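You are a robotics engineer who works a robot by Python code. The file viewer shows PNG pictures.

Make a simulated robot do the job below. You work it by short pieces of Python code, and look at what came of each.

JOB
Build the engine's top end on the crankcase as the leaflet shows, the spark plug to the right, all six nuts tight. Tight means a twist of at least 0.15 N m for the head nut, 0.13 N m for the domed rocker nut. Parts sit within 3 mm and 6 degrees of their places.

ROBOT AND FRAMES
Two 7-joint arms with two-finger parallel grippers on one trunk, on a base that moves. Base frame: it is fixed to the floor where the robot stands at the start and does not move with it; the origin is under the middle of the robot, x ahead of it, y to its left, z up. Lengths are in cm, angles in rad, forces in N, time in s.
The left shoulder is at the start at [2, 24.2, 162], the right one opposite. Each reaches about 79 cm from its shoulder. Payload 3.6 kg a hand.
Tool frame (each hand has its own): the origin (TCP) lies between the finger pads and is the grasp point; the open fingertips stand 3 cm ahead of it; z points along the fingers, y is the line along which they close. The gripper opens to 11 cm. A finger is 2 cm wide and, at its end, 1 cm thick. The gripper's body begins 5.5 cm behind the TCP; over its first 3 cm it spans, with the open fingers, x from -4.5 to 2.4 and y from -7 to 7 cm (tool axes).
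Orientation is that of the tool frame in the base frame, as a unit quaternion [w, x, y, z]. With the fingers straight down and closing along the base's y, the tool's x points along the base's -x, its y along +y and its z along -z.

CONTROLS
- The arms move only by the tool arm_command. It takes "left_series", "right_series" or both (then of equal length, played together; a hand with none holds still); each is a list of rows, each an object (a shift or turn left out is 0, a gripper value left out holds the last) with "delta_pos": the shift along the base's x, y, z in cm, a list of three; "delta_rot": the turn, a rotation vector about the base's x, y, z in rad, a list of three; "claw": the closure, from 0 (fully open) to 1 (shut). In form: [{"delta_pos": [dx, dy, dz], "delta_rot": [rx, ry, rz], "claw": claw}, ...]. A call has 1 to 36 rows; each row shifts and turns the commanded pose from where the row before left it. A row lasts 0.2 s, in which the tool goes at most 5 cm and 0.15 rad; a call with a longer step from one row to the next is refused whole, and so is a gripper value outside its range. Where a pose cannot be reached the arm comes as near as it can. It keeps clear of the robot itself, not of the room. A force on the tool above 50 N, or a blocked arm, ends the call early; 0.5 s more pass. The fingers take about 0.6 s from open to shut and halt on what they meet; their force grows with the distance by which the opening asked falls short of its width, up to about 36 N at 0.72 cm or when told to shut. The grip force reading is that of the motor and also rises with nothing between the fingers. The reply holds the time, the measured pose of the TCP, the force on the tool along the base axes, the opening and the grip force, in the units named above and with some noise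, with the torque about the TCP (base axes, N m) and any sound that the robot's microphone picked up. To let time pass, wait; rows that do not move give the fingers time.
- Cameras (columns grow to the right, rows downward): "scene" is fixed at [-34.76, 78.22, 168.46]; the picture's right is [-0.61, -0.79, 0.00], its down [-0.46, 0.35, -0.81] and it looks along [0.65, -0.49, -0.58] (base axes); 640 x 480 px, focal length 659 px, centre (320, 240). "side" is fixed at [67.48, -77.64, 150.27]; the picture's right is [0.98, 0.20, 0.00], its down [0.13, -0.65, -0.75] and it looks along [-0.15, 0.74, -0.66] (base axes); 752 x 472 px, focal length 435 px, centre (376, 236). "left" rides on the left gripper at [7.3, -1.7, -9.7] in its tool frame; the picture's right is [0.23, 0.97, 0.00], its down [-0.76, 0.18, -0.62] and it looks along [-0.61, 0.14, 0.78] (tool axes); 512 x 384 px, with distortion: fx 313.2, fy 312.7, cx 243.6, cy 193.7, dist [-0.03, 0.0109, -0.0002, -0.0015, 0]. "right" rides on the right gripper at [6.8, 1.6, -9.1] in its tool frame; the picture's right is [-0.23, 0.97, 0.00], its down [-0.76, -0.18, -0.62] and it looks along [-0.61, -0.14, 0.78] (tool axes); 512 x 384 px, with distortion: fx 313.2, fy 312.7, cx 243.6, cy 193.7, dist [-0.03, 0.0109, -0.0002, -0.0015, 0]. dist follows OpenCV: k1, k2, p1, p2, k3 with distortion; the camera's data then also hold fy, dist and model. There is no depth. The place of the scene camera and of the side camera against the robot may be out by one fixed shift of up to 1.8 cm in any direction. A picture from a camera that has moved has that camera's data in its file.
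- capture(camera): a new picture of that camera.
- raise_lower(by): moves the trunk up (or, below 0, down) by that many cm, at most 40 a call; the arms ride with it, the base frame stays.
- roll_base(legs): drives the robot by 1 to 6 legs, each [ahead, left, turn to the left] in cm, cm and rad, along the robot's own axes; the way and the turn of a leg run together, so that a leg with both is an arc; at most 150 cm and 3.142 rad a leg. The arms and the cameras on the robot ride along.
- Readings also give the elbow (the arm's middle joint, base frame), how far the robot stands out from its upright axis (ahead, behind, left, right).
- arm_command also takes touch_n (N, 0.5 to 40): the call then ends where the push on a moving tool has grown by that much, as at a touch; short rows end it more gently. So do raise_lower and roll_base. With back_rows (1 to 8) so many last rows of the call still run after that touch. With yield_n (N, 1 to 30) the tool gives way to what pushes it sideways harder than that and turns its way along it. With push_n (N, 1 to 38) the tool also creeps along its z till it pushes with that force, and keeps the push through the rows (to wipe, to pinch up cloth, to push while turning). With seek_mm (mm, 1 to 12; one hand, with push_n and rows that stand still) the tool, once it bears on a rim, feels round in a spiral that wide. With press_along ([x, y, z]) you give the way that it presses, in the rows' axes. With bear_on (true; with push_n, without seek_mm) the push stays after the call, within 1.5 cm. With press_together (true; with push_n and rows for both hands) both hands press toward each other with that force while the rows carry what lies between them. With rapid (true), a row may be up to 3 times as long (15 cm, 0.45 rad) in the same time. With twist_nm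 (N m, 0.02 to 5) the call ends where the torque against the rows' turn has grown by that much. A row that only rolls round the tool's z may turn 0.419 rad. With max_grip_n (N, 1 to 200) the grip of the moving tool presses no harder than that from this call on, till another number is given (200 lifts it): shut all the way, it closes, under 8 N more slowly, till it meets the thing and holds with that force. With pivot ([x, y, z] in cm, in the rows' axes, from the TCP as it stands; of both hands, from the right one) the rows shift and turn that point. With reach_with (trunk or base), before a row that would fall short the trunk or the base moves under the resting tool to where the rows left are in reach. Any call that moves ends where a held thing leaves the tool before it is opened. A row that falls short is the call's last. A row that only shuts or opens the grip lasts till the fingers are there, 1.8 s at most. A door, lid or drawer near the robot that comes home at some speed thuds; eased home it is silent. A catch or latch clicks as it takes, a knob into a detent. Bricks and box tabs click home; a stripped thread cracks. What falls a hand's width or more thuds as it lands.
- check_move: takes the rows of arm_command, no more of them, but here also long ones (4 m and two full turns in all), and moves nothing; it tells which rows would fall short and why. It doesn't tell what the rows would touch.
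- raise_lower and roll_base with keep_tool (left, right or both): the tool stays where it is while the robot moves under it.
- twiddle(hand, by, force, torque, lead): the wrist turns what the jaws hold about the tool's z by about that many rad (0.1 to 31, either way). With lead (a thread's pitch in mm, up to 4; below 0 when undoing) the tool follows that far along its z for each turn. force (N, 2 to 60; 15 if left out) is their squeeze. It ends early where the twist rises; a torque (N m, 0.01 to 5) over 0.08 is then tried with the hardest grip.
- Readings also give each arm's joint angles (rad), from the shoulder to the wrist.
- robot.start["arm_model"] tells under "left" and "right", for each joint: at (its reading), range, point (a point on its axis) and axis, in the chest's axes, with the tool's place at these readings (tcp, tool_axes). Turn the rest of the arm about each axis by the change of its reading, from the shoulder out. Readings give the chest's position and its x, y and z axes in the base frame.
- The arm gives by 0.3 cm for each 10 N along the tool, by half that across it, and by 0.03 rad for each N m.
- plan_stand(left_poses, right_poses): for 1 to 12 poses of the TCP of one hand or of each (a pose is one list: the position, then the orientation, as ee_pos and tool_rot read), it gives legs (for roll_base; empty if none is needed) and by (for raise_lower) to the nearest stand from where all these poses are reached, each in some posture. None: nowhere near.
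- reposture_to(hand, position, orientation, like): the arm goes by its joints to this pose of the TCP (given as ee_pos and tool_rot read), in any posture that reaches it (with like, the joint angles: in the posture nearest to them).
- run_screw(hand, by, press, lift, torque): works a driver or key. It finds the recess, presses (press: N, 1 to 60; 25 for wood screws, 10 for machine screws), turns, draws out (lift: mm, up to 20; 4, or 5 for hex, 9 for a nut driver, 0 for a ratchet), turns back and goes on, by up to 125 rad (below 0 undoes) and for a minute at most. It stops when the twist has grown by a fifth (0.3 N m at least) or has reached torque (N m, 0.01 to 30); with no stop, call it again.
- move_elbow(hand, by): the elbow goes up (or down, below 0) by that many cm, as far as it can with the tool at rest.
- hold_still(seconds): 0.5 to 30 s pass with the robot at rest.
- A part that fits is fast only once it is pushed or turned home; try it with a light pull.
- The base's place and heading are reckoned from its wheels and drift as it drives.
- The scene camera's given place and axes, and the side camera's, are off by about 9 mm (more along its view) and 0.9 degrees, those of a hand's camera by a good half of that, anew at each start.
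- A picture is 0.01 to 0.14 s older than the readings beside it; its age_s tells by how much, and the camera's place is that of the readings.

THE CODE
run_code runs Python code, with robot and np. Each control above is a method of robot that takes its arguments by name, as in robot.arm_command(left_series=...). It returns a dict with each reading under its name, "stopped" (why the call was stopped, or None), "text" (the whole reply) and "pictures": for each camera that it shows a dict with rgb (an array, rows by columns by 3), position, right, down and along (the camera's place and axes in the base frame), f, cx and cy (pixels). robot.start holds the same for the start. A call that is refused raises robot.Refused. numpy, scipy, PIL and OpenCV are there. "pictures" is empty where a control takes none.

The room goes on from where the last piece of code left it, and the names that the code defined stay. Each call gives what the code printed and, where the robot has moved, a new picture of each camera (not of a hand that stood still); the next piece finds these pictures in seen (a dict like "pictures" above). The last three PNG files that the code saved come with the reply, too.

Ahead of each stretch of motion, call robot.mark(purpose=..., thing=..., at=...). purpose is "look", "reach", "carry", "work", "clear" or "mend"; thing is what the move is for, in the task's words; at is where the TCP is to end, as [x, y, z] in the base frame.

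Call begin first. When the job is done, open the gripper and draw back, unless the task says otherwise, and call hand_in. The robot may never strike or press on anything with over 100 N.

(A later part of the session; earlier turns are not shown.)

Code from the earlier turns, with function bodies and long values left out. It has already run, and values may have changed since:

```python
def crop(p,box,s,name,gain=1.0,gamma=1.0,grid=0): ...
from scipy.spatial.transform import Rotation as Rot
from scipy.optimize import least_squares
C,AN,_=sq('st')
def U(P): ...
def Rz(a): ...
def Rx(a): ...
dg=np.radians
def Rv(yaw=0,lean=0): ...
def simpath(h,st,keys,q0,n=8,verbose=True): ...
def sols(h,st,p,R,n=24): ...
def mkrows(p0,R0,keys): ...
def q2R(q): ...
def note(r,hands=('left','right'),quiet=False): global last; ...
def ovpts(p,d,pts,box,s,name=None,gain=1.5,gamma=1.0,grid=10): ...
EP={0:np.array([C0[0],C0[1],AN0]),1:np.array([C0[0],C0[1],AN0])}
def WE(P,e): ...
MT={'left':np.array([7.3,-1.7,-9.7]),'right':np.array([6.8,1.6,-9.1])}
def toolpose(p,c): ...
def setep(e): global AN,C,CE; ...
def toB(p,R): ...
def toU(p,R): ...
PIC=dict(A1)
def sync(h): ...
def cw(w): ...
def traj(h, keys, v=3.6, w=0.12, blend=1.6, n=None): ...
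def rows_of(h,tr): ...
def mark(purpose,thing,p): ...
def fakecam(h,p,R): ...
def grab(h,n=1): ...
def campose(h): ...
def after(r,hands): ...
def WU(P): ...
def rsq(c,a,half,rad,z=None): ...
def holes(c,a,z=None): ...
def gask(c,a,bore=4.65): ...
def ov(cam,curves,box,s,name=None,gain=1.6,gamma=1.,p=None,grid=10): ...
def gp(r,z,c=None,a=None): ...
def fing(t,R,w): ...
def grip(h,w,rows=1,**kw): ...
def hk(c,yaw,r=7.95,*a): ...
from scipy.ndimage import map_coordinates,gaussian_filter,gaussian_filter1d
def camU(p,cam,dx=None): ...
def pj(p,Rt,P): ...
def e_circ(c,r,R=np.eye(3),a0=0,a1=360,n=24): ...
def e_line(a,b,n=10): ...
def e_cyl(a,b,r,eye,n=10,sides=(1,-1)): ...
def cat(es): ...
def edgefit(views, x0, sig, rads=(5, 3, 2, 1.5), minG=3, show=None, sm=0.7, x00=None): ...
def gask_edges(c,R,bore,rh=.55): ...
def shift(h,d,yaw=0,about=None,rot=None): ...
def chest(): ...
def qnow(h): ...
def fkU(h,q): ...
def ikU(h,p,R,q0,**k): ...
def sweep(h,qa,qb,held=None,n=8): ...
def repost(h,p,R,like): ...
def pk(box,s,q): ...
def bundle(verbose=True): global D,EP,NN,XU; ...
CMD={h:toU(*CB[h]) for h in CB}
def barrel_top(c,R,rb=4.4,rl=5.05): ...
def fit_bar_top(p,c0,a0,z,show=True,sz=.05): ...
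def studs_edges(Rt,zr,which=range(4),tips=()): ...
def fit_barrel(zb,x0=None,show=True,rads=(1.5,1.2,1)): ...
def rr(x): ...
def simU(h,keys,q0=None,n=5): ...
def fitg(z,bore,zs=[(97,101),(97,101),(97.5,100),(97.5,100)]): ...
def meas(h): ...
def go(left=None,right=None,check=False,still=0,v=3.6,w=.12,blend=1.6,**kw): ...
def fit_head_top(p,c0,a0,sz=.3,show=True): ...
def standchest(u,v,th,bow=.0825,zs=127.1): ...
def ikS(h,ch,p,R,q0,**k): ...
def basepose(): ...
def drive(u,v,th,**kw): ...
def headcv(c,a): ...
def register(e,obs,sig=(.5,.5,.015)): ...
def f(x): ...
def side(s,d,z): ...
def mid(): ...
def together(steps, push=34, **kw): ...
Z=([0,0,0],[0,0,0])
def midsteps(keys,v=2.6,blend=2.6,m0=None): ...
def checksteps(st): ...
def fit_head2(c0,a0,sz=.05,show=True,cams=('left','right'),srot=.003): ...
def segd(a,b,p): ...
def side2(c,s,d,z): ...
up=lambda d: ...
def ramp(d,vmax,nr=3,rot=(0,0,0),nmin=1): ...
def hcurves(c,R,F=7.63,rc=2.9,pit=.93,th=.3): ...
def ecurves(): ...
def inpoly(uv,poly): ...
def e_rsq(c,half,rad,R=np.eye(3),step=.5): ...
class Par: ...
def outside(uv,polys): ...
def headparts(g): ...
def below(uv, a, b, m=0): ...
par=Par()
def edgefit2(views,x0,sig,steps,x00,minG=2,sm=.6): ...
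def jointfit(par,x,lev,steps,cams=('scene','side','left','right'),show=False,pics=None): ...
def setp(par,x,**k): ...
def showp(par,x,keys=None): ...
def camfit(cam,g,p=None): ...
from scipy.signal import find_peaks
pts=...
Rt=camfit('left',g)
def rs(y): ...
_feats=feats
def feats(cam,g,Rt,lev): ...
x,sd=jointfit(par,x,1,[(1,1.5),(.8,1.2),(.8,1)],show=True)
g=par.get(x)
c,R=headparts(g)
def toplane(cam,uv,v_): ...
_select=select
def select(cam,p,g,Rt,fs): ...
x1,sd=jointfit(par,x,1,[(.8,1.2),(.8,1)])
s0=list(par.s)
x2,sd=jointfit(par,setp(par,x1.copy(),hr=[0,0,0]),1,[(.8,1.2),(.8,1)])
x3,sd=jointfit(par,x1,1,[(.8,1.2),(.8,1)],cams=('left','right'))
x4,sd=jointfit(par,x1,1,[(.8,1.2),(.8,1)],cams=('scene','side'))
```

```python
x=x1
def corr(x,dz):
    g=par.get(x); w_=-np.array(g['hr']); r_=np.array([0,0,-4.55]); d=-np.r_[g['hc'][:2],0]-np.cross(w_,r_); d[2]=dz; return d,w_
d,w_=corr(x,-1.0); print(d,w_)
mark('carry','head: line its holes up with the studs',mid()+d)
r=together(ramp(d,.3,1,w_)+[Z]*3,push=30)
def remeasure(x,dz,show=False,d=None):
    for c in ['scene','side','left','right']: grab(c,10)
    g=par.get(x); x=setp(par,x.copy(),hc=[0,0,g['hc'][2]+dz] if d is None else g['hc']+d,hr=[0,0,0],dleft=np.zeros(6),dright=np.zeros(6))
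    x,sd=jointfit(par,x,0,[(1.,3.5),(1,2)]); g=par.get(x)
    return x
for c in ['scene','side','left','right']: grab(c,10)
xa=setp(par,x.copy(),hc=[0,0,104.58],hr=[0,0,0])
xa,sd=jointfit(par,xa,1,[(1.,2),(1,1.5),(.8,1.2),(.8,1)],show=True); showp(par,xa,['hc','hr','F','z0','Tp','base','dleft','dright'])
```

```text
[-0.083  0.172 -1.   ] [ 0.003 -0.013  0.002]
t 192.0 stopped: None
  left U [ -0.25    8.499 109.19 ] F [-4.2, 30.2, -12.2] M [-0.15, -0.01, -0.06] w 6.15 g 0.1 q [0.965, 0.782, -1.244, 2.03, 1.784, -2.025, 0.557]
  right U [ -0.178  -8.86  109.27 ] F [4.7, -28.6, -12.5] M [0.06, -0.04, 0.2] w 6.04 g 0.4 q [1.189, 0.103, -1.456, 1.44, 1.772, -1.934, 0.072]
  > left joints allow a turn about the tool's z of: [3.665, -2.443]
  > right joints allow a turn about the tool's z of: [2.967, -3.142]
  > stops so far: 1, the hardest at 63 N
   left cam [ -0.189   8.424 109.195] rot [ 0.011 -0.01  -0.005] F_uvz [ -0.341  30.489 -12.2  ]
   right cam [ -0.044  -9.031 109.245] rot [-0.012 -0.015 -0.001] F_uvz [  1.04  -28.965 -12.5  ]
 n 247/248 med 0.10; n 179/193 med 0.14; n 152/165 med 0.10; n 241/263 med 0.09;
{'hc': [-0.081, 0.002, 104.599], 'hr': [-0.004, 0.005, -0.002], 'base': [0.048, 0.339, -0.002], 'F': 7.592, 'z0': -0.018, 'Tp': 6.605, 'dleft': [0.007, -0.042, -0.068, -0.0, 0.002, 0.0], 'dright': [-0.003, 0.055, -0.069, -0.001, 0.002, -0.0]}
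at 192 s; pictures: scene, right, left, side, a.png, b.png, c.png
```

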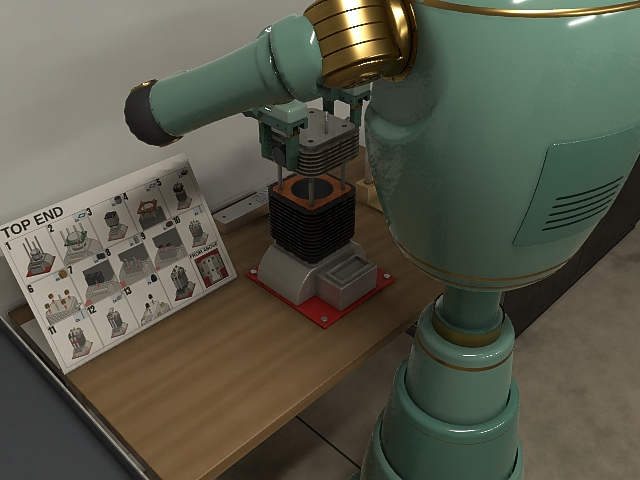

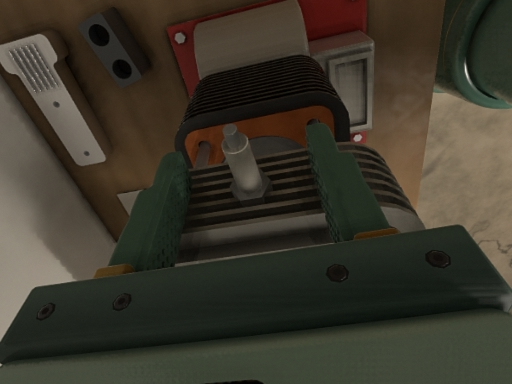

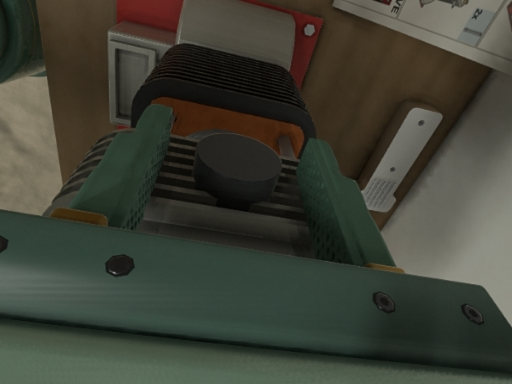

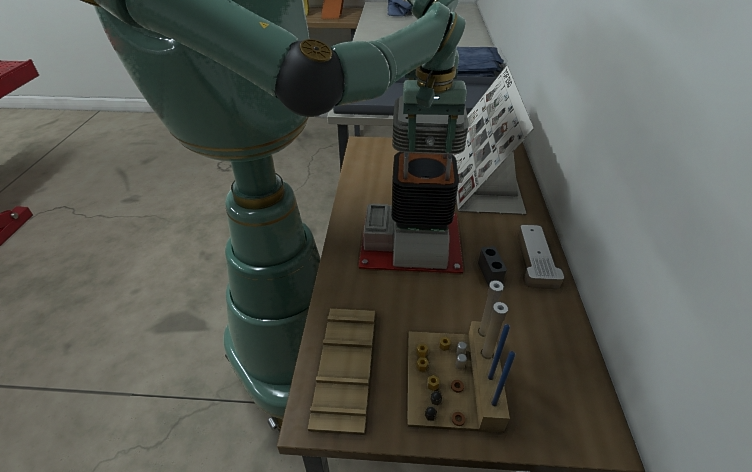

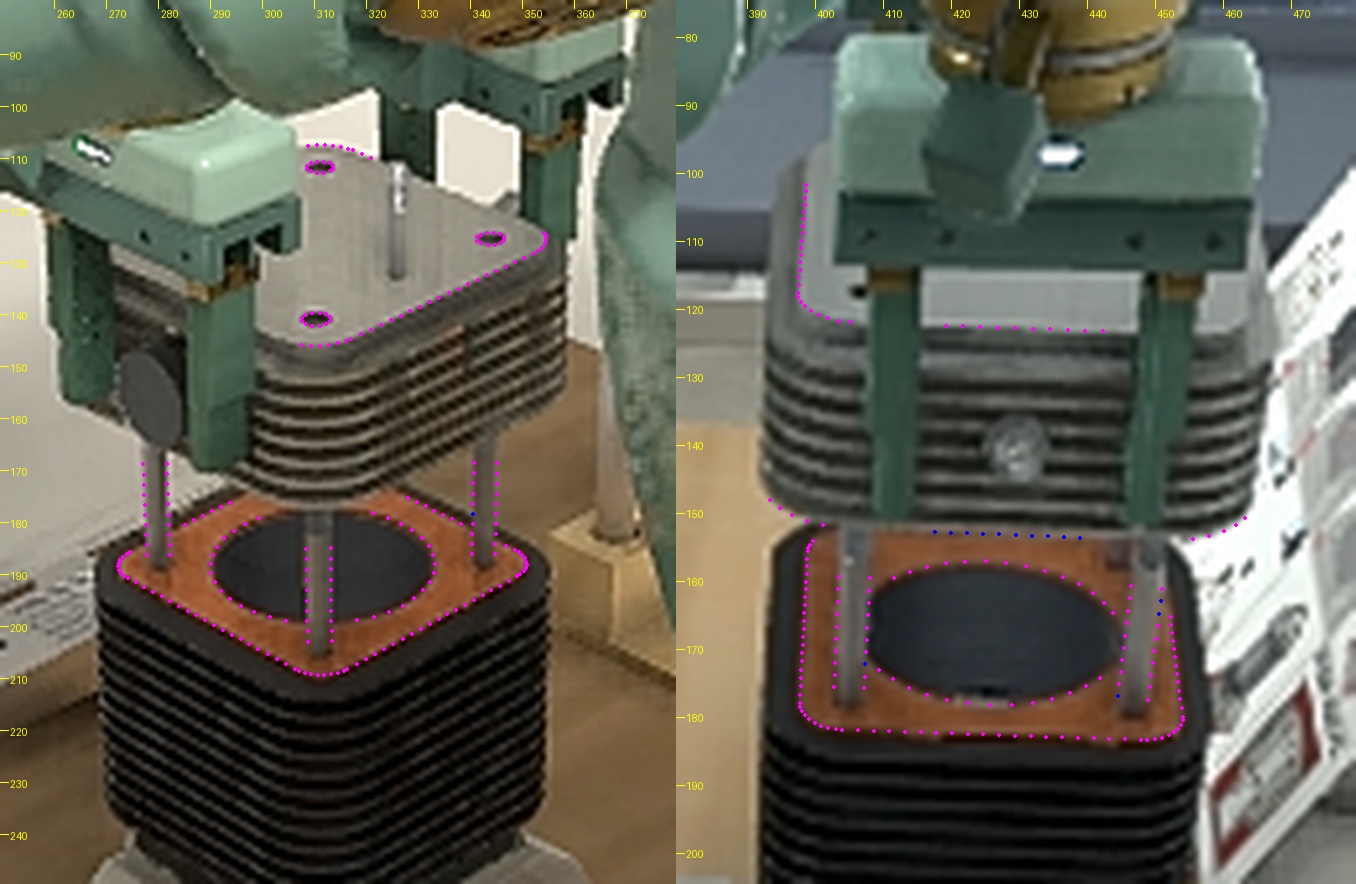

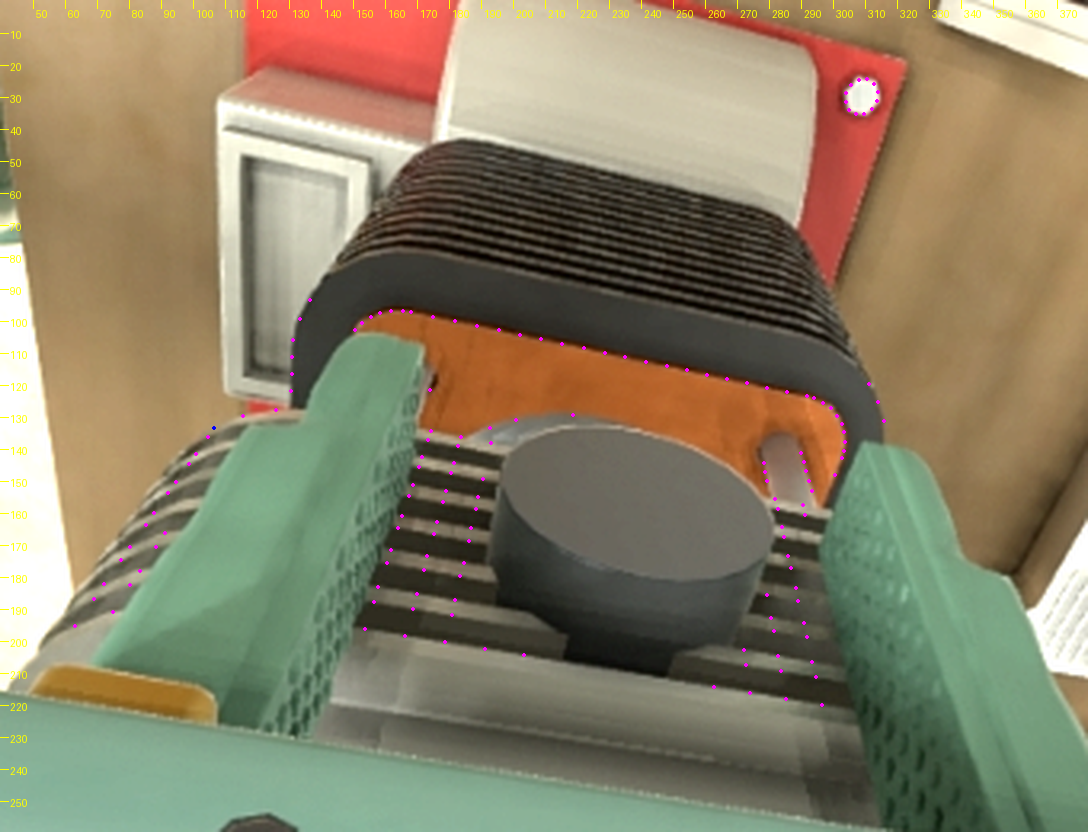

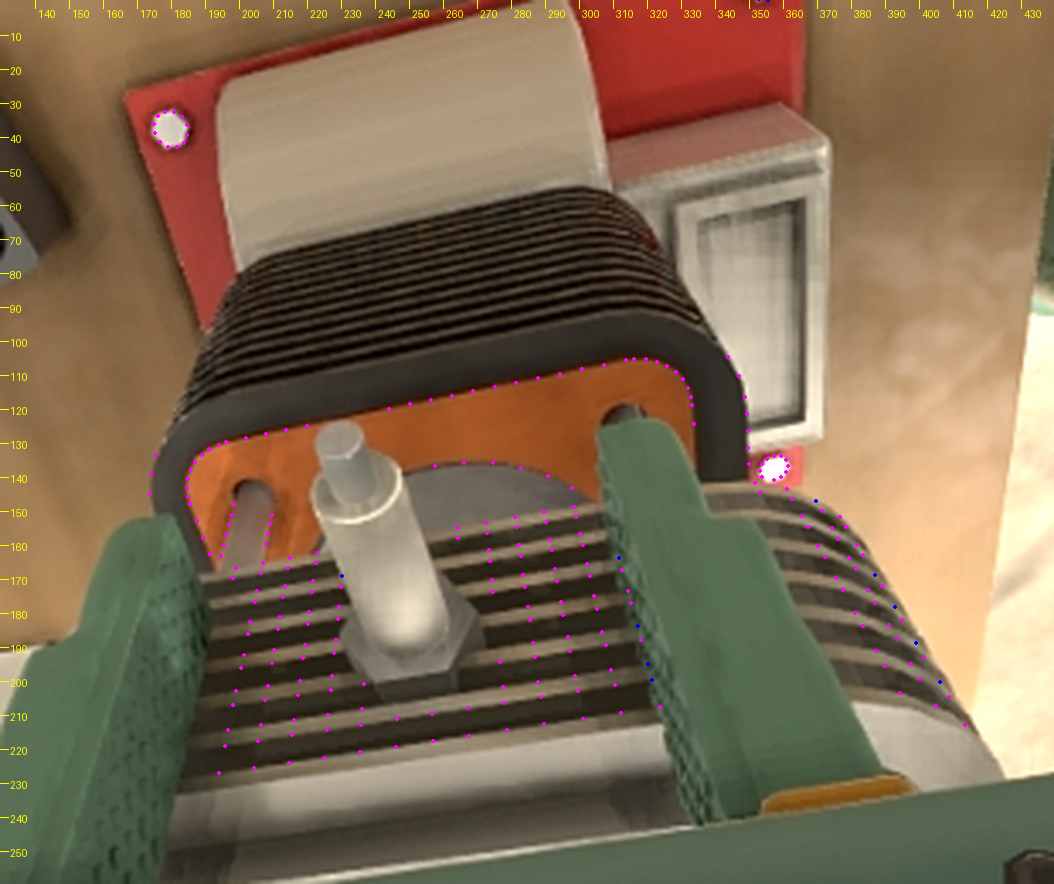

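```python
mark('carry','head: onto the stud tips',mid()+[.07,0,-1.1])
zr=np.zeros(3)
r=together([(np.array([.04,0,-.1]),np.array([.001,-.001,.001])),(np.array([.035,0,-.1]),np.array([.001,-.001,.0]))]+[up(-.15)]*6+[Z]*3,push=30)
for h in MT: print(h,Rz(-AN)@r[h+'_mean force'])
for c in ['scene','side','left','right']: grab(c,8)
xb=setp(par,xa.copy(),hc=[0,0,103.6],hr=[0,0,0])
xb,sd=jointfit(par,xb,0,[(2.,3),(1,1.5)],cams=('scene','side')); showp(par,xb,['hc','hr'])
```

```text
t 194.4 stopped: None
  left U [ -0.118   8.432 108.08 ] F [-2.7, 30.2, -11.6] M [-0.1, -0.01, -0.04] w 6.15 g 0.4 q [0.939, 0.775, -1.244, 2.011, 1.744, -2.004, 0.532]
  right U [  0.021  -9.036 108.05 ] F [2.9, -30.3, -12.2] M [0.09, 0.0, 0.18] w 6.04 g 0.3 q [1.166, 0.099, -1.457, 1.421, 1.735, -1.906, 0.045]
  > left joints allow a turn about the tool's z of: [3.665, -2.443]
  > right joints allow a turn about the tool's z of: [2.967, -2.967]
  > stops so far: 1, the hardest at 63 N
   left cam [ -0.124   8.505 108.132] rot [ 0.014 -0.013 -0.005] F_uvz [  1.147  30.299 -11.6  ]
   right cam [  0.136  -8.946 107.966] rot [-0.007 -0.019 -0.004] F_uvz [ -0.961 -30.423 -12.2  ]
left [  0.226  29.64  -12.01 ]
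right [ -0.248 -29.97  -12.9  ]
 n 230/232 med 0.11; n 175/179 med 0.15;
{'hc': [0.006, 0.09, 103.612], 'hr': [0.005, 0.001, 0.001]}
at 194 s; pictures: scene, right, left, side
```

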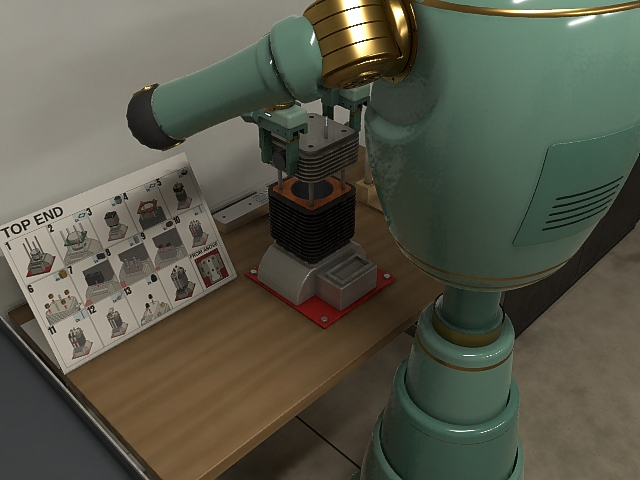

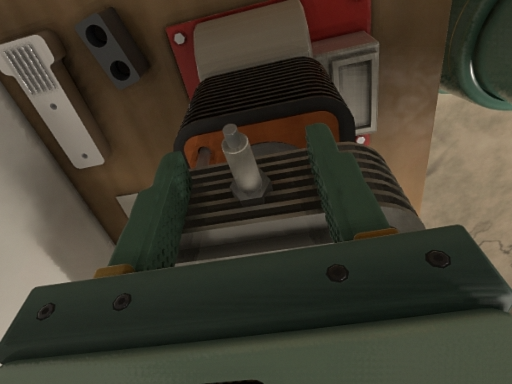

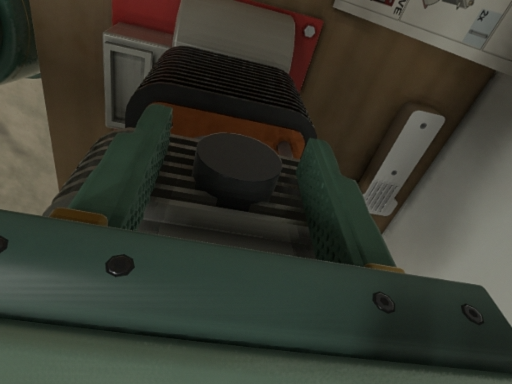

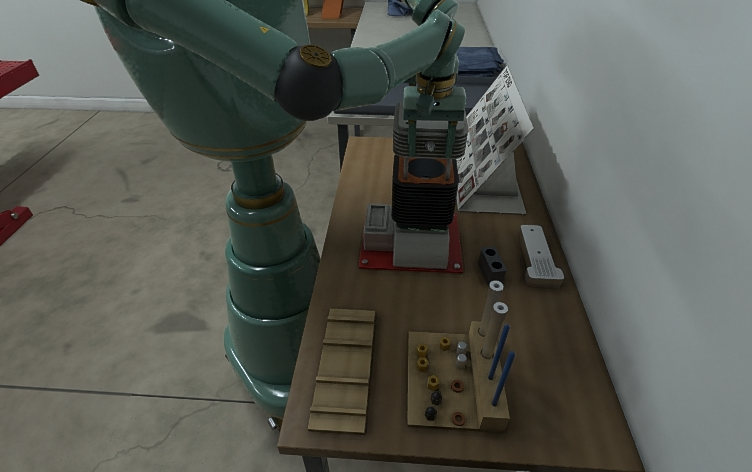

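```python
mark('carry','head: down the studs',mid()+[0,0,-1.1])
r=together([up(-.15),up(-.25),up(-.3),up(-.25),up(-.15)]+[Z]*2,push=30)
for h in MT: print(h,Rz(-AN)@r[h+'_mean force'])
```

```text
t 195.9 stopped: None
  left U [ -0.111   8.401 106.95 ] F [-3.3, 29.3, -12.5] M [-0.15, -0.03, -0.03] w 6.15 g 0.2 q [0.915, 0.766, -1.246, 1.991, 1.705, -1.981, 0.511]
  right U [ -0.139  -8.945 106.86 ] F [4.1, -30.3, -12.9] M [0.09, 0.0, 0.16] w 6.04 g 0.2 q [1.145, 0.096, -1.463, 1.401, 1.703, -1.885, 0.023]
  > left joints allow a turn about the tool's z of: [3.491, -2.443]
  > right joints allow a turn about the tool's z of: [2.967, -2.967]
  > stops so far: 1, the hardest at 63 N
   left cam [ -0.036   8.457 106.986] rot [ 0.016 -0.013 -0.004] F_uvz [  0.438  29.482 -12.5  ]
   right cam [  0.065  -9.034 106.988] rot [-0.011 -0.019 -0.004] F_uvz [  0.229 -30.575 -12.9  ]
left [  0.251  30.232 -12.1  ]
right [ -0.644 -30.071 -12.43 ]
at 196 s; pictures: scene, right, left, side
```

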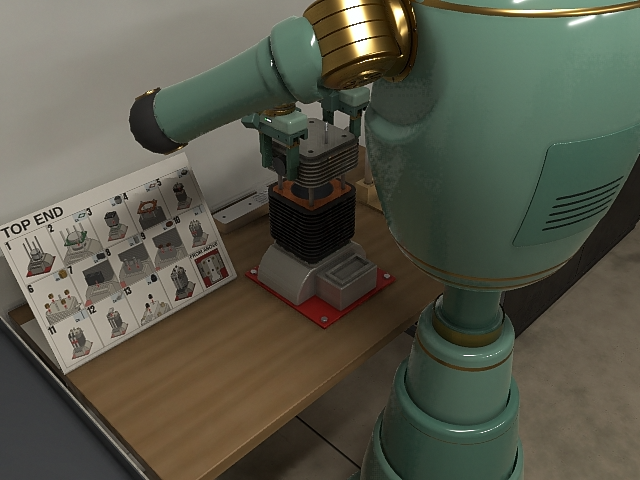

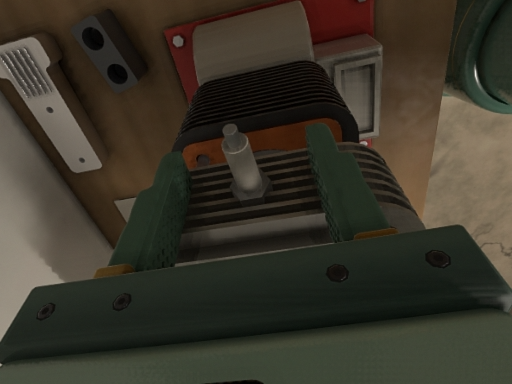

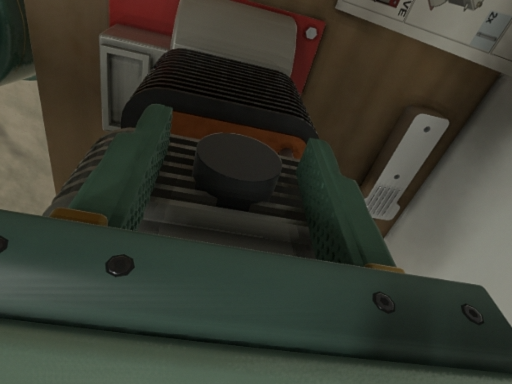

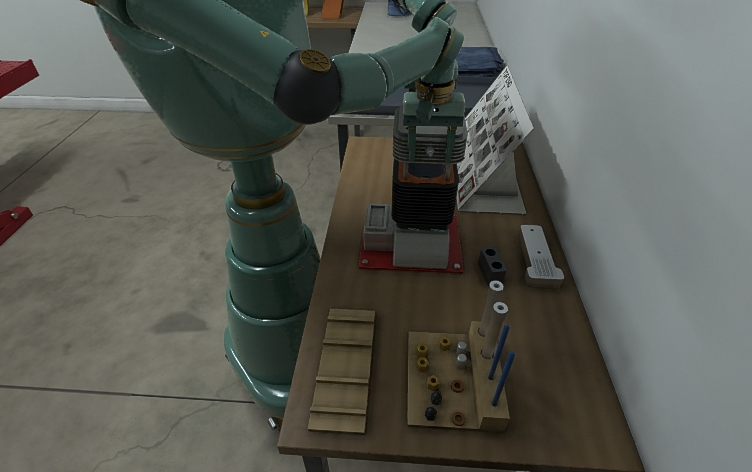

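```python
mark('carry','head: down onto the orange gasket',mid()+[0,0,-6.3])
r=together(ramp([0,0,-5.7],.5,2)+[up(-.15)]*4+[Z]*3,push=30)
for h in MT: print(h,Rz(-AN)@r[h+'_mean force'])
```

```text
t 200.3 stopped: None
  left U [ -0.18   8.42 101.17] F [-4.2, 31.2, -1.1] M [-0.21, 0.02, -0.05] w 6.15 g 0.5 q [0.794, 0.726, -1.251, 1.873, 1.511, -1.834, 0.372]
  right U [ -0.052  -8.977 101.24 ] F [1.5, -31.3, -1.2] M [0.19, 0.1, 0.18] w 6.04 g 0.2 q [1.04, 0.061, -1.48, 1.271, 1.546, -1.747, -0.11]
  > left joints allow a turn about the tool's z of: [3.316, -2.618]
  > right joints allow a turn about the tool's z of: [3.142, -2.793]
  > stops so far: 1, the hardest at 63 N
   left cam [ -0.167   8.413 101.046] rot [ 0.011 -0.015 -0.005] F_uvz [-0.214 31.481 -1.1  ]
   right cam [  0.078  -8.954 101.154] rot [-0.008 -0.021 -0.004] F_uvz [ -2.477 -31.238  -1.2  ]
left [ 0.468 31.454 -1.12 ]
right [ -1.752 -31.169  -1.37 ]
at 200 s; pictures: scene, right, left, side
```

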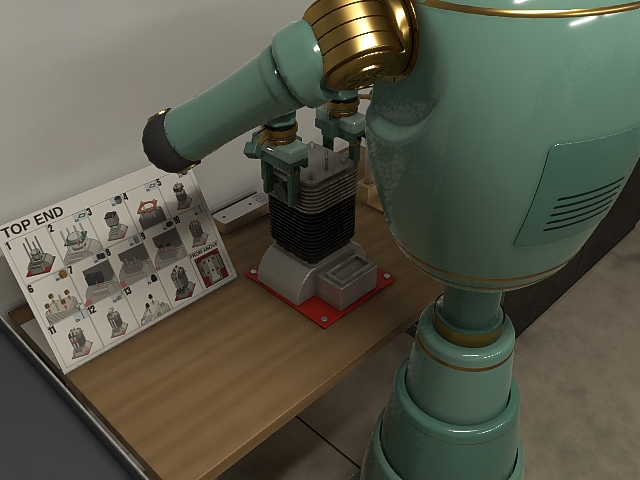

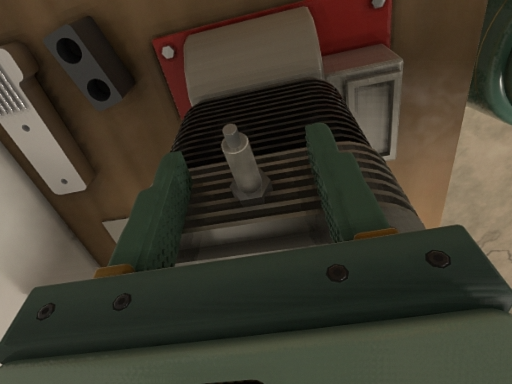

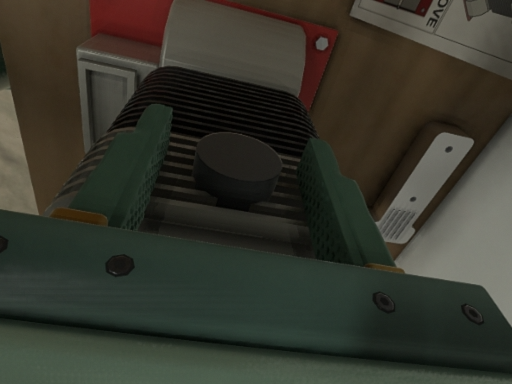

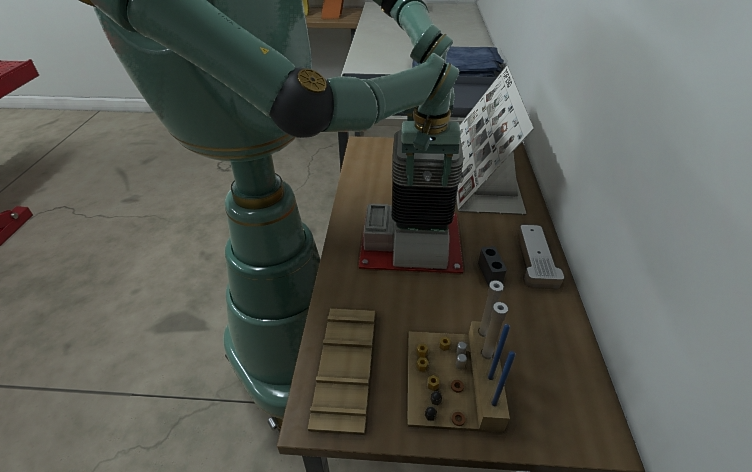

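```python
g=par.get(xa); 
# new epoch from the joint fit
bs=g['base']; e=EP[CE]; an=e[2]-bs[2]; o=np.array([e[0],e[1],0])-Rz(an)@[bs[0],bs[1],0]; EP[3]=np.array([o[0],o[1],an]); setep(3); print(EP[3])
sync('left'); sync('right'); print(CMD['left'][0],CMD['right'][0])
RLp=Rz(dg(10))@Rx(-dg(40))@Rv(-np.pi/2); print(RLp[:,2],RLp[:,0]); PLp=np.array([-12,24.5,108.])
qL=simU('left',[(CMD['left'][0]+[0,2,0],CMD['left'][1]),([-2,15,106],CMD['left'][1]),(PLp,RLp)])
qR=simU('right',[(CMD['right'][0]+[0,-2,0],CMD['right'][1]),([0,-17,104],CMD['right'][1]),([-2,-38,99],Rv(dg(10)))])
for st in [(-42,-3,dg(15)),(-42,-2,dg(20))]:
    ch=standchest(*st); print(st)
    q,e,P=ikS('left',ch,PLp,RLp,qL,wq=.05); print('left',np.round(q,2),'%.2f'%e,np.round(P[3]))
    q=qR
    for nm,p,R in [('hover',[-2,-38,99],Rv(dg(10))),('n1',[4.8,-33.3,78.2],Rv(0)),('n4',[2.2,-42.2,78.2],Rv(0)),('up',[0,-20,108],Rv(dg(30))),('FL',[4.6,4.6,108],Rv(dg(45))),('FR',[4.6,-4.6,108],Rv(dg(45))),('NL',[-4.6,4.6,108],Rv(dg(45))),('NR',[-4.6,-4.6,108],Rv(dg(45))),('blk',[17,-11,79],Rv(dg(12),dg(20))),('pock',[-11.5,0,84],Rv(0,dg(20))),('tube',[-11.2,2.2,102],Rv(0)),('rod',[-11.2,2.2,122],Rv(0)),('rodp',[12.3,-47.5,95],Rv(0))]:
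        for it in range(3): q,e,P=ikS('right',ch,p,R,q,wq=.05)
        print(' ',nm,'e %.2f'%e,np.round(q,2),'el',np.round(P[3]))
```

```text
[60.831  7.098  0.129]
[ -0.103   8.753 101.046] [  0.109  -8.615 101.154]
[ 0.112 -0.633 -0.766] [-0.133  0.754 -0.643]
[ -0.1  10.8 101. ] e 0.00 [ 0.77  0.78 -1.24  1.9   1.5  -1.8   0.33] el [ -9.  38. 124.] wr [ -0.  11. 120.]
[ -2.  15. 106.] e 0.00 [ 0.81  0.97 -1.21  2.12  1.62 -1.86  0.39] el [-10.  42. 128.] wr [ -2.  15. 125.]
[-12.   24.5 108. ] e 0.00 [ 0.54  1.76 -1.49  2.36  1.76 -0.21 -0.92] el [-23.  54. 144.] wr [-14.  37. 123.]
[  0.1 -10.6 101.2] e 0.00 [ 1.04  0.11 -1.47  1.29  1.55 -1.74 -0.14] el [-20. -31. 125.] wr [ -0. -10. 120.]
[  0. -17. 104.] e 0.00 [ 1.09  0.29 -1.43  1.43  1.63 -1.79 -0.17] el [-22. -36. 127.] wr [ -0. -17. 123.]
[ -2. -38.  99.] e 0.00 [ 0.99  0.63 -1.33  1.27  1.61 -1.56  0.62] el [-29. -45. 127.] wr [ -2. -38. 118.]
(-42, -3, np.float64(0.2617993877991494))
left [ 1.31  1.22 -1.33  2.17  2.28 -1.25 -0.51] 0.00 [-38.  52. 123.]
  hover e 0.00 [ 1.03  1.68 -1.32  2.18  1.83 -1.46  1.04] el [-23. -55. 128.]
  n1 e 0.00 [ 0.8   1.1  -1.42  1.54  1.47 -1.12  1.1 ] el [-13. -48. 115.]
  n4 e 0.00 [ 0.71  1.27 -1.42  1.51  1.55 -0.95  0.84] el [-16. -51. 118.]
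  up e 0.00 [ 1.58  1.15 -1.49  2.25  2.2  -1.96  1.47] el [ -9. -47. 126.]
  FL e 0.00 [ 1.6   0.32 -1.5   1.59  2.18 -1.99  1.39] el [  0. -24. 126.]
  FR e 0.00 [ 1.59  0.61 -1.49  1.84  2.19 -1.99  1.36] el [ -1. -33. 125.]
  NL e 0.00 [ 1.65  0.32 -1.56  1.9   2.19 -1.92  1.68] el [  0. -24. 127.]
  NR e 0.00 [ 1.64  0.62 -1.55  2.17  2.19 -1.93  1.65] el [ -1. -33. 127.]
  blk e 0.00 [ 1.13  0.54 -1.73  1.2   1.17 -0.95  1.3 ] el [ -4. -32. 113.]
  pock e 0.00 [ 0.94  0.33 -1.79  1.98  1.12 -2.    2.7 ] el [ -7. -26. 107.]
  tube e 0.00 [ 1.41  0.34 -1.56  2.13  2.01 -2.    2.71] el [ -0. -25. 120.]
  rod e 0.00 [ 1.95  0.32 -1.38  2.04  2.67 -2.09  2.74] el [ -1. -25. 136.]
  rodp e 0.00 [ 1.35  1.36 -1.62  1.36  2.   -1.44  0.67] el [-15. -52. 124.]
(-42, -2, np.float64(0.3490658503988659))
left [ 1.4   1.06 -1.42  2.11  2.27 -1.25 -0.49] 0.00 [-38.  53. 123.]
  hover e 0.00 [ 1.04  1.85 -1.41  2.21  1.81 -1.33  0.95] el [-23. -53. 131.]
  n1 e 0.00 [ 0.8   1.23 -1.52  1.59  1.47 -0.98  1.09] el [-11. -47. 117.]
  n4 e 0.00 [ 0.71  1.39 -1.54  1.54  1.58 -0.78  0.79] el [-14. -50. 120.]
  up e 0.00 [ 1.5   1.33 -1.4   2.33  2.2  -1.97  1.46] el [ -9. -47. 126.]
  FL e 0.00 [ 1.58  0.48 -1.47  1.72  2.18 -2.02  1.48] el [  2. -24. 125.]
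  FR e 0.00 [ 1.55  0.77 -1.45  1.96  2.2  -2.02  1.42] el [  1. -33. 125.]
  NL e 0.00 [ 1.62  0.46 -1.53  2.02  2.19 -1.96  1.77] el [  2. -24. 126.]
  NR e 0.00 [ 1.6   0.77 -1.52  2.27  2.2  -1.97  1.71] el [  1. -33. 126.]
  blk e 0.00 [ 1.08  0.7  -1.67  1.32  1.11 -0.97  1.37] el [ -3. -32. 113.]
  pock e 0.00 [ 0.82  0.45 -1.69  2.07  1.08 -2.09  2.73] el [ -7. -27. 105.]
  tube e 0.00 [ 1.36  0.46 -1.51  2.24  2.02 -2.07  2.81] el [  1. -24. 119.]
  rod e 0.00 [ 1.93  0.44 -1.34  2.14  2.71 -2.12  2.84] el [  1. -23. 136.]
  rodp e 0.00 [ 1.41  1.51 -1.74  1.39  2.02 -1.37  0.61] el [-14. -51. 125.]
at 200 s; pictures: none, as the robot has not moved
```

```python
TASKS=[('hover',[-1,-37,96],Rv(0)),('n1',[4.8,-33.3,78.2],Rv(0)),('d2',[1.6,-48.2,78.2],Rv(0)),('up',[0,-20,108],Rv(dg(30))),('FL',[4.6,4.6,108],Rv(dg(45))),('NR',[-4.6,-4.6,108],Rv(dg(45))),('blk',[16.5,-11,79],Rv(dg(12),dg(20))),('pock',[-11.5,0,84],Rv(0,dg(20))),('tube',[-11.2,-2.2,102],Rv(0)),('rod',[-11.2,-2.2,122],Rv(0)),('rodp',[12.3,-47.5,95],Rv(0)),('rodu',[12.3,-47.5,112],Rv(0))]
for st,zs,bow in [((-42,-3,dg(5)),127.1,.0825),((-42,-6,dg(5)),127.1,.0825),((-42,0,dg(8)),127.1,.0825),((-42,-3,dg(8)),130,.07)]:
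    ch=standchest(*st,bow=bow,zs=zs); print(st,zs); q=qR
    for nm,p,R in TASKS:
        for it in range(3): q,e,P=ikS('right',ch,p,R,q,wq=.05)
        print(' ',nm,'e %.2f'%e,np.round(q,2),'el',np.round(P[3]))
```

```text
(-42, -3, np.float64(0.08726646259971647)) 127.1
  hover e 0.00 [ 1.06  1.3  -1.29  2.    1.8  -1.64  1.28] el [-23. -55. 121.]
  n1 e 0.00 [ 0.87  0.85 -1.36  1.38  1.49 -1.29  1.03] el [-17. -47. 111.]
  d2 e 0.00 [ 0.77  1.09 -1.3   1.27  1.63 -1.12  0.59] el [-21. -52. 114.]
  up e 0.00 [ 1.65  0.88 -1.57  2.08  2.19 -1.91  1.38] el [-11. -47. 127.]
  FL e 0.00 [ 1.64  0.07 -1.55  1.36  2.18 -1.94  1.22] el [ -4. -23. 127.]
  NR e 0.00 [ 1.68  0.4  -1.6   2.    2.18 -1.87  1.49] el [ -4. -34. 128.]
  blk e 0.00 [ 1.19  0.26 -1.83  0.95  1.3  -0.89  1.12] el [ -7. -29. 112.]
  pock e 0.00 [ 1.08  0.16 -1.92  1.87  1.15 -1.84  2.6 ] el [ -9. -27. 109.]
  tube e 0.00 [ 1.51  0.29 -1.64  2.12  1.99 -1.87  2.51] el [ -4. -30. 122.]
  rod e 0.00 [ 2.01  0.3  -1.43  2.02  2.65 -2.    2.51] el [ -6. -30. 138.]
  rodp e 0.00 [ 1.32  1.05 -1.49  1.17  1.96 -1.57  0.68] el [-16. -51. 121.]
  rodu e 0.00 [ 1.7   1.11 -1.5   1.27  2.26 -2.07  0.95] el [-16. -52. 128.]
(-42, -6, np.float64(0.08726646259971647)) 127.1
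  hover e 0.00 [ 1.09  1.23 -1.31  2.03  1.79 -1.68  1.39] el [-21. -57. 121.]
  n1 e 0.00 [ 0.89  0.8  -1.38  1.39  1.47 -1.32  1.11] el [-16. -48. 111.]
  d2 e 0.00 [ 0.78  1.07 -1.33  1.34  1.58 -1.14  0.71] el [-21. -55. 114.]
  up e 0.00 [ 1.68  0.79 -1.61  2.05  2.18 -1.88  1.43] el [ -9. -47. 128.]
  FL e 0.00 [ 1.65 -0.03 -1.56  1.24  2.18 -1.92  1.2 ] el [ -4. -23. 127.]
  NR e 0.00 [ 1.7   0.3  -1.62  1.92  2.18 -1.84  1.5 ] el [ -4. -34. 128.]
  blk e 0.00 [ 1.2   0.16 -1.88  0.87  1.35 -0.88  1.13] el [ -7. -29. 113.]
  pock e 0.00 [ 1.08  0.06 -1.91  1.78  1.18 -1.84  2.59] el [ -9. -27. 109.]
  tube e 0.00 [ 1.5   0.2  -1.63  2.03  2.   -1.89  2.53] el [ -4. -30. 122.]
  rod e 0.00 [ 1.99  0.2  -1.42  1.94  2.63 -2.02  2.53] el [ -6. -30. 138.]
  rodp e 0.00 [ 1.33  1.03 -1.49  1.25  1.94 -1.58  0.78] el [-15. -53. 121.]
  rodu e 0.00 [ 1.71  1.09 -1.52  1.34  2.27 -2.06  1.04] el [-16. -54. 128.]
(-42, 0, np.float64(0.13962634015954636)) 127.1
  hover e 0.00 [ 1.02  1.45 -1.29  2.    1.8  -1.53  1.16] el [-24. -53. 124.]
  n1 e 0.00 [ 0.84  0.97 -1.36  1.4   1.52 -1.21  0.96] el [-16. -45. 113.]
  d2 e 0.00 [ 0.71  1.18 -1.3   1.22  1.72 -1.04  0.46] el [-21. -49. 116.]
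  up e 0.00 [ 1.59  1.05 -1.5   2.15  2.2  -1.96  1.35] el [-12. -46. 126.]
  FL e 0.00 [ 1.61  0.24 -1.51  1.53  2.18 -1.98  1.29] el [ -2. -23. 126.]
  NR e 0.00 [ 1.64  0.57 -1.56  2.12  2.19 -1.92  1.53] el [ -4. -34. 127.]
  blk e 0.00 [ 1.15  0.43 -1.74  1.09  1.22 -0.92  1.15] el [ -7. -30. 112.]
  pock e 0.00 [ 0.92  0.34 -1.77  1.99  1.07 -1.97  2.55] el [-11. -28. 106.]
  tube e 0.00 [ 1.43  0.45 -1.58  2.24  1.99 -1.98  2.57] el [ -4. -30. 120.]
  rod e 0.00 [ 1.98  0.45 -1.39  2.15  2.69 -2.06  2.59] el [ -5. -30. 137.]
  rodp e 0.00 [ 1.32  1.15 -1.52  1.15  2.   -1.53  0.58] el [-15. -48. 122.]
  rodu e 0.00 [ 1.7   1.22 -1.5   1.25  2.25 -2.08  0.87] el [-16. -49. 128.]
(-42, -3, np.float64(0.13962634015954636)) 130
  hover e 0.00 [ 0.97  1.36 -1.32  1.99  1.7  -1.5   1.24] el [-22. -55. 125.]
  n1 e 0.00 [ 0.8   0.87 -1.38  1.32  1.46 -1.18  0.99] el [-15. -46. 114.]
  d2 e 0.00 [ 0.68  1.09 -1.31  1.2   1.64 -1.    0.53] el [-20. -51. 116.]
  up e 0.00 [ 1.53  0.96 -1.55  2.12  2.09 -1.88  1.38] el [-10. -47. 128.]
  FL e 0.00 [ 1.55  0.14 -1.54  1.43  2.1  -1.92  1.26] el [ -3. -23. 127.]
  NR e 0.00 [ 1.58  0.47 -1.6   2.04  2.09 -1.87  1.53] el [ -3. -34. 128.]
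  blk e 0.00 [ 1.11  0.28 -1.81  0.9   1.25 -0.83  1.11] el [ -7. -29. 114.]
  pock e 0.00 [ 0.88  0.23 -1.8   1.82  1.01 -1.87  2.5 ] el [-11. -27. 108.]
  tube e 0.00 [ 1.36  0.35 -1.62  2.14  1.9  -1.94  2.55] el [ -4. -30. 121.]
  rod e 0.00 [ 1.9   0.35 -1.42  2.11  2.57 -2.01  2.6 ] el [ -4. -30. 138.]
  rodp e 0.00 [ 1.26  1.11 -1.53  1.18  1.94 -1.46  0.64] el [-15. -50. 124.]
  rodu e 0.00 [ 1.61  1.21 -1.5   1.34  2.2  -1.98  0.91] el [-16. -52. 130.]
at 200 s; pictures: none, as the robot has not moved
```

```python
b=basepose(); bu=U([b[0],b[1],0]); bth=b[2]-AN; STC=(-42.,-3.,dg(7)); dth=STC[2]-bth; DZ=13
def pre(p,R): return bu+Rz(-dth)@(np.array(p,float)-[STC[0],STC[1],0])+[0,0,DZ],Rz(-dth)@R
pL,RL_=pre([-10,25,107],RLp); pR,RR_=pre([-1,-37,96],Rv(0)); print(pL,pR)
cl,cr=CMD['left'],CMD['right']
kl=[(cl[0]+[0,1.2,0],cl[1],None,.8),(cl[0]+[0,3.6,2],cl[1],None,2.2),(cl[0]+[0,5,9],cl[1]),(pL,RL_)]
kr=[(cr[0]+[0,-1.2,0],cr[1],None,.8),(cr[0]+[0,-5.5,2],cr[1],None,2.2),(cr[0]+[-2,-13,5],cr[1]),(pR,RR_)]
simU('left',kl); simU('right',kr)
r=go(left=kl,right=kr,check=True)
if 'every row' in r['text']:
    mark('clear','head',pR); r=go(left=kl,right=kr)
```

```text
[ -0.73   13.735 120.   ] [-17.8   -46.545 109.   ]
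[ -0.1  10.  101. ] e 0.00 [ 0.78  0.76 -1.24  1.89  1.5  -1.82  0.34] el [ -9.  37. 124.] wr [ -0.  10. 120.]
[ -0.1  12.4 103. ] e 0.00 [ 0.79  0.85 -1.22  1.96  1.56 -1.83  0.34] el [ -9.  39. 126.] wr [ -0.  12. 122.]
[ -0.1  13.8 110. ] e 0.00 [ 0.94  0.95 -1.21  2.11  1.79 -1.96  0.45] el [ -8.  41. 129.] wr [ -0.  14. 129.]
[ -0.7  13.7 120. ] e 0.00 [ 0.7   1.27 -0.78  2.12  2.23 -1.34 -0.49] el [-15.  49. 134.] wr [  2.  26. 135.]
[  0.1  -9.8 101.2] e 0.00 [ 1.04  0.09 -1.47  1.28  1.55 -1.74 -0.13] el [-20. -30. 125.] wr [ -0. -10. 120.]
[  0.1 -14.1 103.2] e 0.00 [ 1.07  0.21 -1.45  1.38  1.61 -1.78 -0.14] el [-21. -34. 126.] wr [ -0. -14. 122.]
[ -1.9 -21.6 106.2] e 0.00 [ 1.11  0.45 -1.41  1.59  1.69 -1.83 -0.17] el [-24. -41. 128.] wr [ -2. -21. 125.]
[-17.8 -46.5 109. ] e 0.00 [ 1.06  1.29 -1.39  1.93  1.79 -1.57  1.23] el [-45. -53. 136.] wr [-18. -47. 128.]
24 rows: every row is in reach
t 205.6 stopped: None
  left U [ -0.817  12.833 120.29 ] F [-0.3, -0.5, 0.0] M [-0.03, 0.03, -0.02] w 6.09 g 0.0 q [0.724, 1.251, -0.794, 2.135, 2.211, -1.34, -0.452]
  right U [-18.099 -45.327 109.25 ] F [-0.8, 1.1, -0.4] M [-0.01, 0.0, 0.01] w 6.08 g 0.1 q [1.054, 1.307, -1.379, 1.986, 1.763, -1.566, 1.279]
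  > left joints allow a turn about the tool's z of: [3.491, -3.491]
  > right joints allow a turn about the tool's z of: [1.745, -4.189]
  > stops so far: 1, the hardest at 63 N
   left cam-pose [ -0.778  12.756 120.209] minus cmd [-0.048 -0.979  0.209] [-0.007  0.003  0.008]
   right cam-pose [-17.999 -45.321 109.219] minus cmd [-0.199  1.224  0.219] [-0.002 -0.018  0.003]
at 206 s; pictures: scene, right, left, side
```

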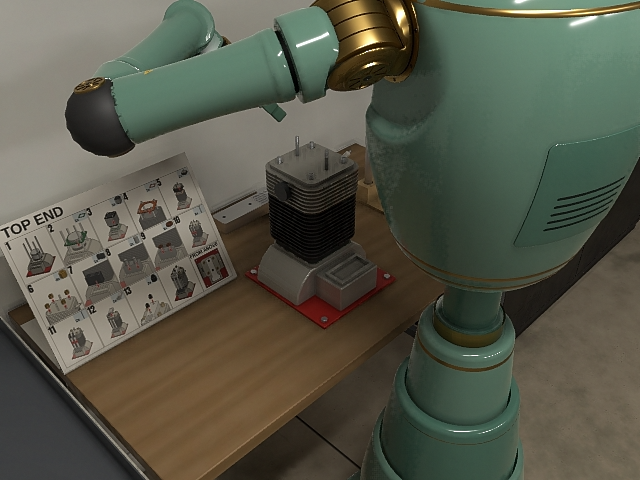

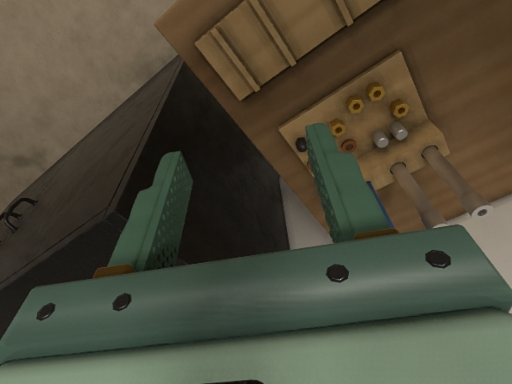

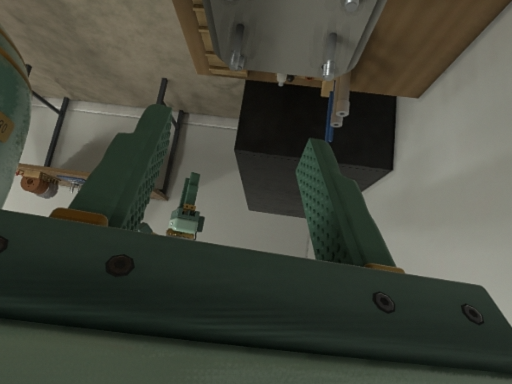

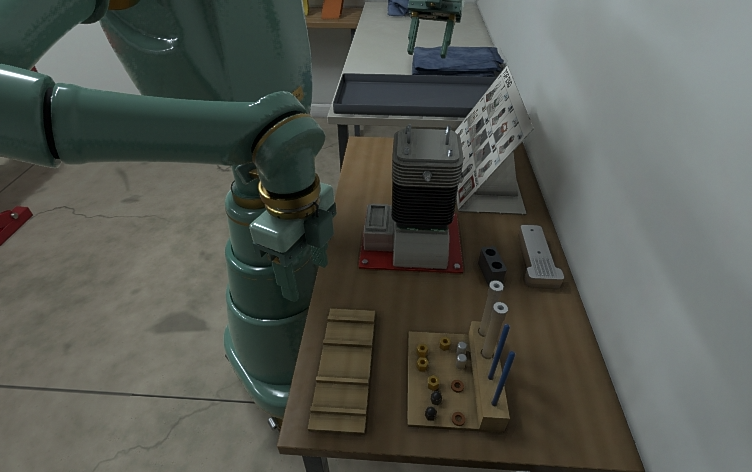

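```python
mark('reach','brass head nuts in the tray',[-1,-36,96])
r=drive(*STC)
r=robot.raise_lower(by=-13); note(r); print(r['chest position'])
for c in ['scene','side','left','right']: grab(c,10)
sync('left'); sync('right'); print(CMD['left'][0],CMD['right'][0])
crop(PIC['right'],(0,0,512,300),2.6,'r.png',1.5,.9,20); crop(PIC['left'],(0,0,512,300),2.6,'l.png',1.8,.9,20)
```

```text
leg [-0.262 -4.292] 0.420114524910706
t 207.6 stopped: None
  left U [-10.141  24.449 120.32 ] F [1.0, -0.1, -0.2] M [-0.03, 0.01, 0.0] w 6.09 g 0.1 q [0.723, 1.251, -0.794, 2.136, 2.21, -1.34, -0.452]
  right U [ -1.169 -35.372 109.24 ] F [-0.6, -0.2, 0.6] M [-0.03, 0.02, -0.01] w 6.08 g 0.1 q [1.054, 1.306, -1.379, 1.984, 1.763, -1.566, 1.278]
  > stops so far: 1, the hardest at 63 N
[-41.867  -2.869   0.   ] 8.082058016716
t 209.7 stopped: None
  left U [-10.23   24.541 107.43 ] F [-0.1, -0.2, 0.6] M [-0.02, 0.0, 0.03] w 6.09 g 0.1 q [0.668, 1.297, -0.702, 2.21, 2.196, -1.312, -0.445]
  right U [ -1.272 -35.469  96.32 ] F [-0.2, 0.1, 0.0] M [0.05, -0.02, 0.0] w 6.08 g 0.0 q [0.84, 1.34, -1.101, 2.059, 1.742, -1.618, 1.309]
  > stops so far: 1, the hardest at 63 N
[22.34, -0.38, 128.3]
[-10.075  24.595 107.396] [ -1.191 -35.47   96.335]
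at 210 s; pictures: scene, right, left, side, r.png, l.png
```

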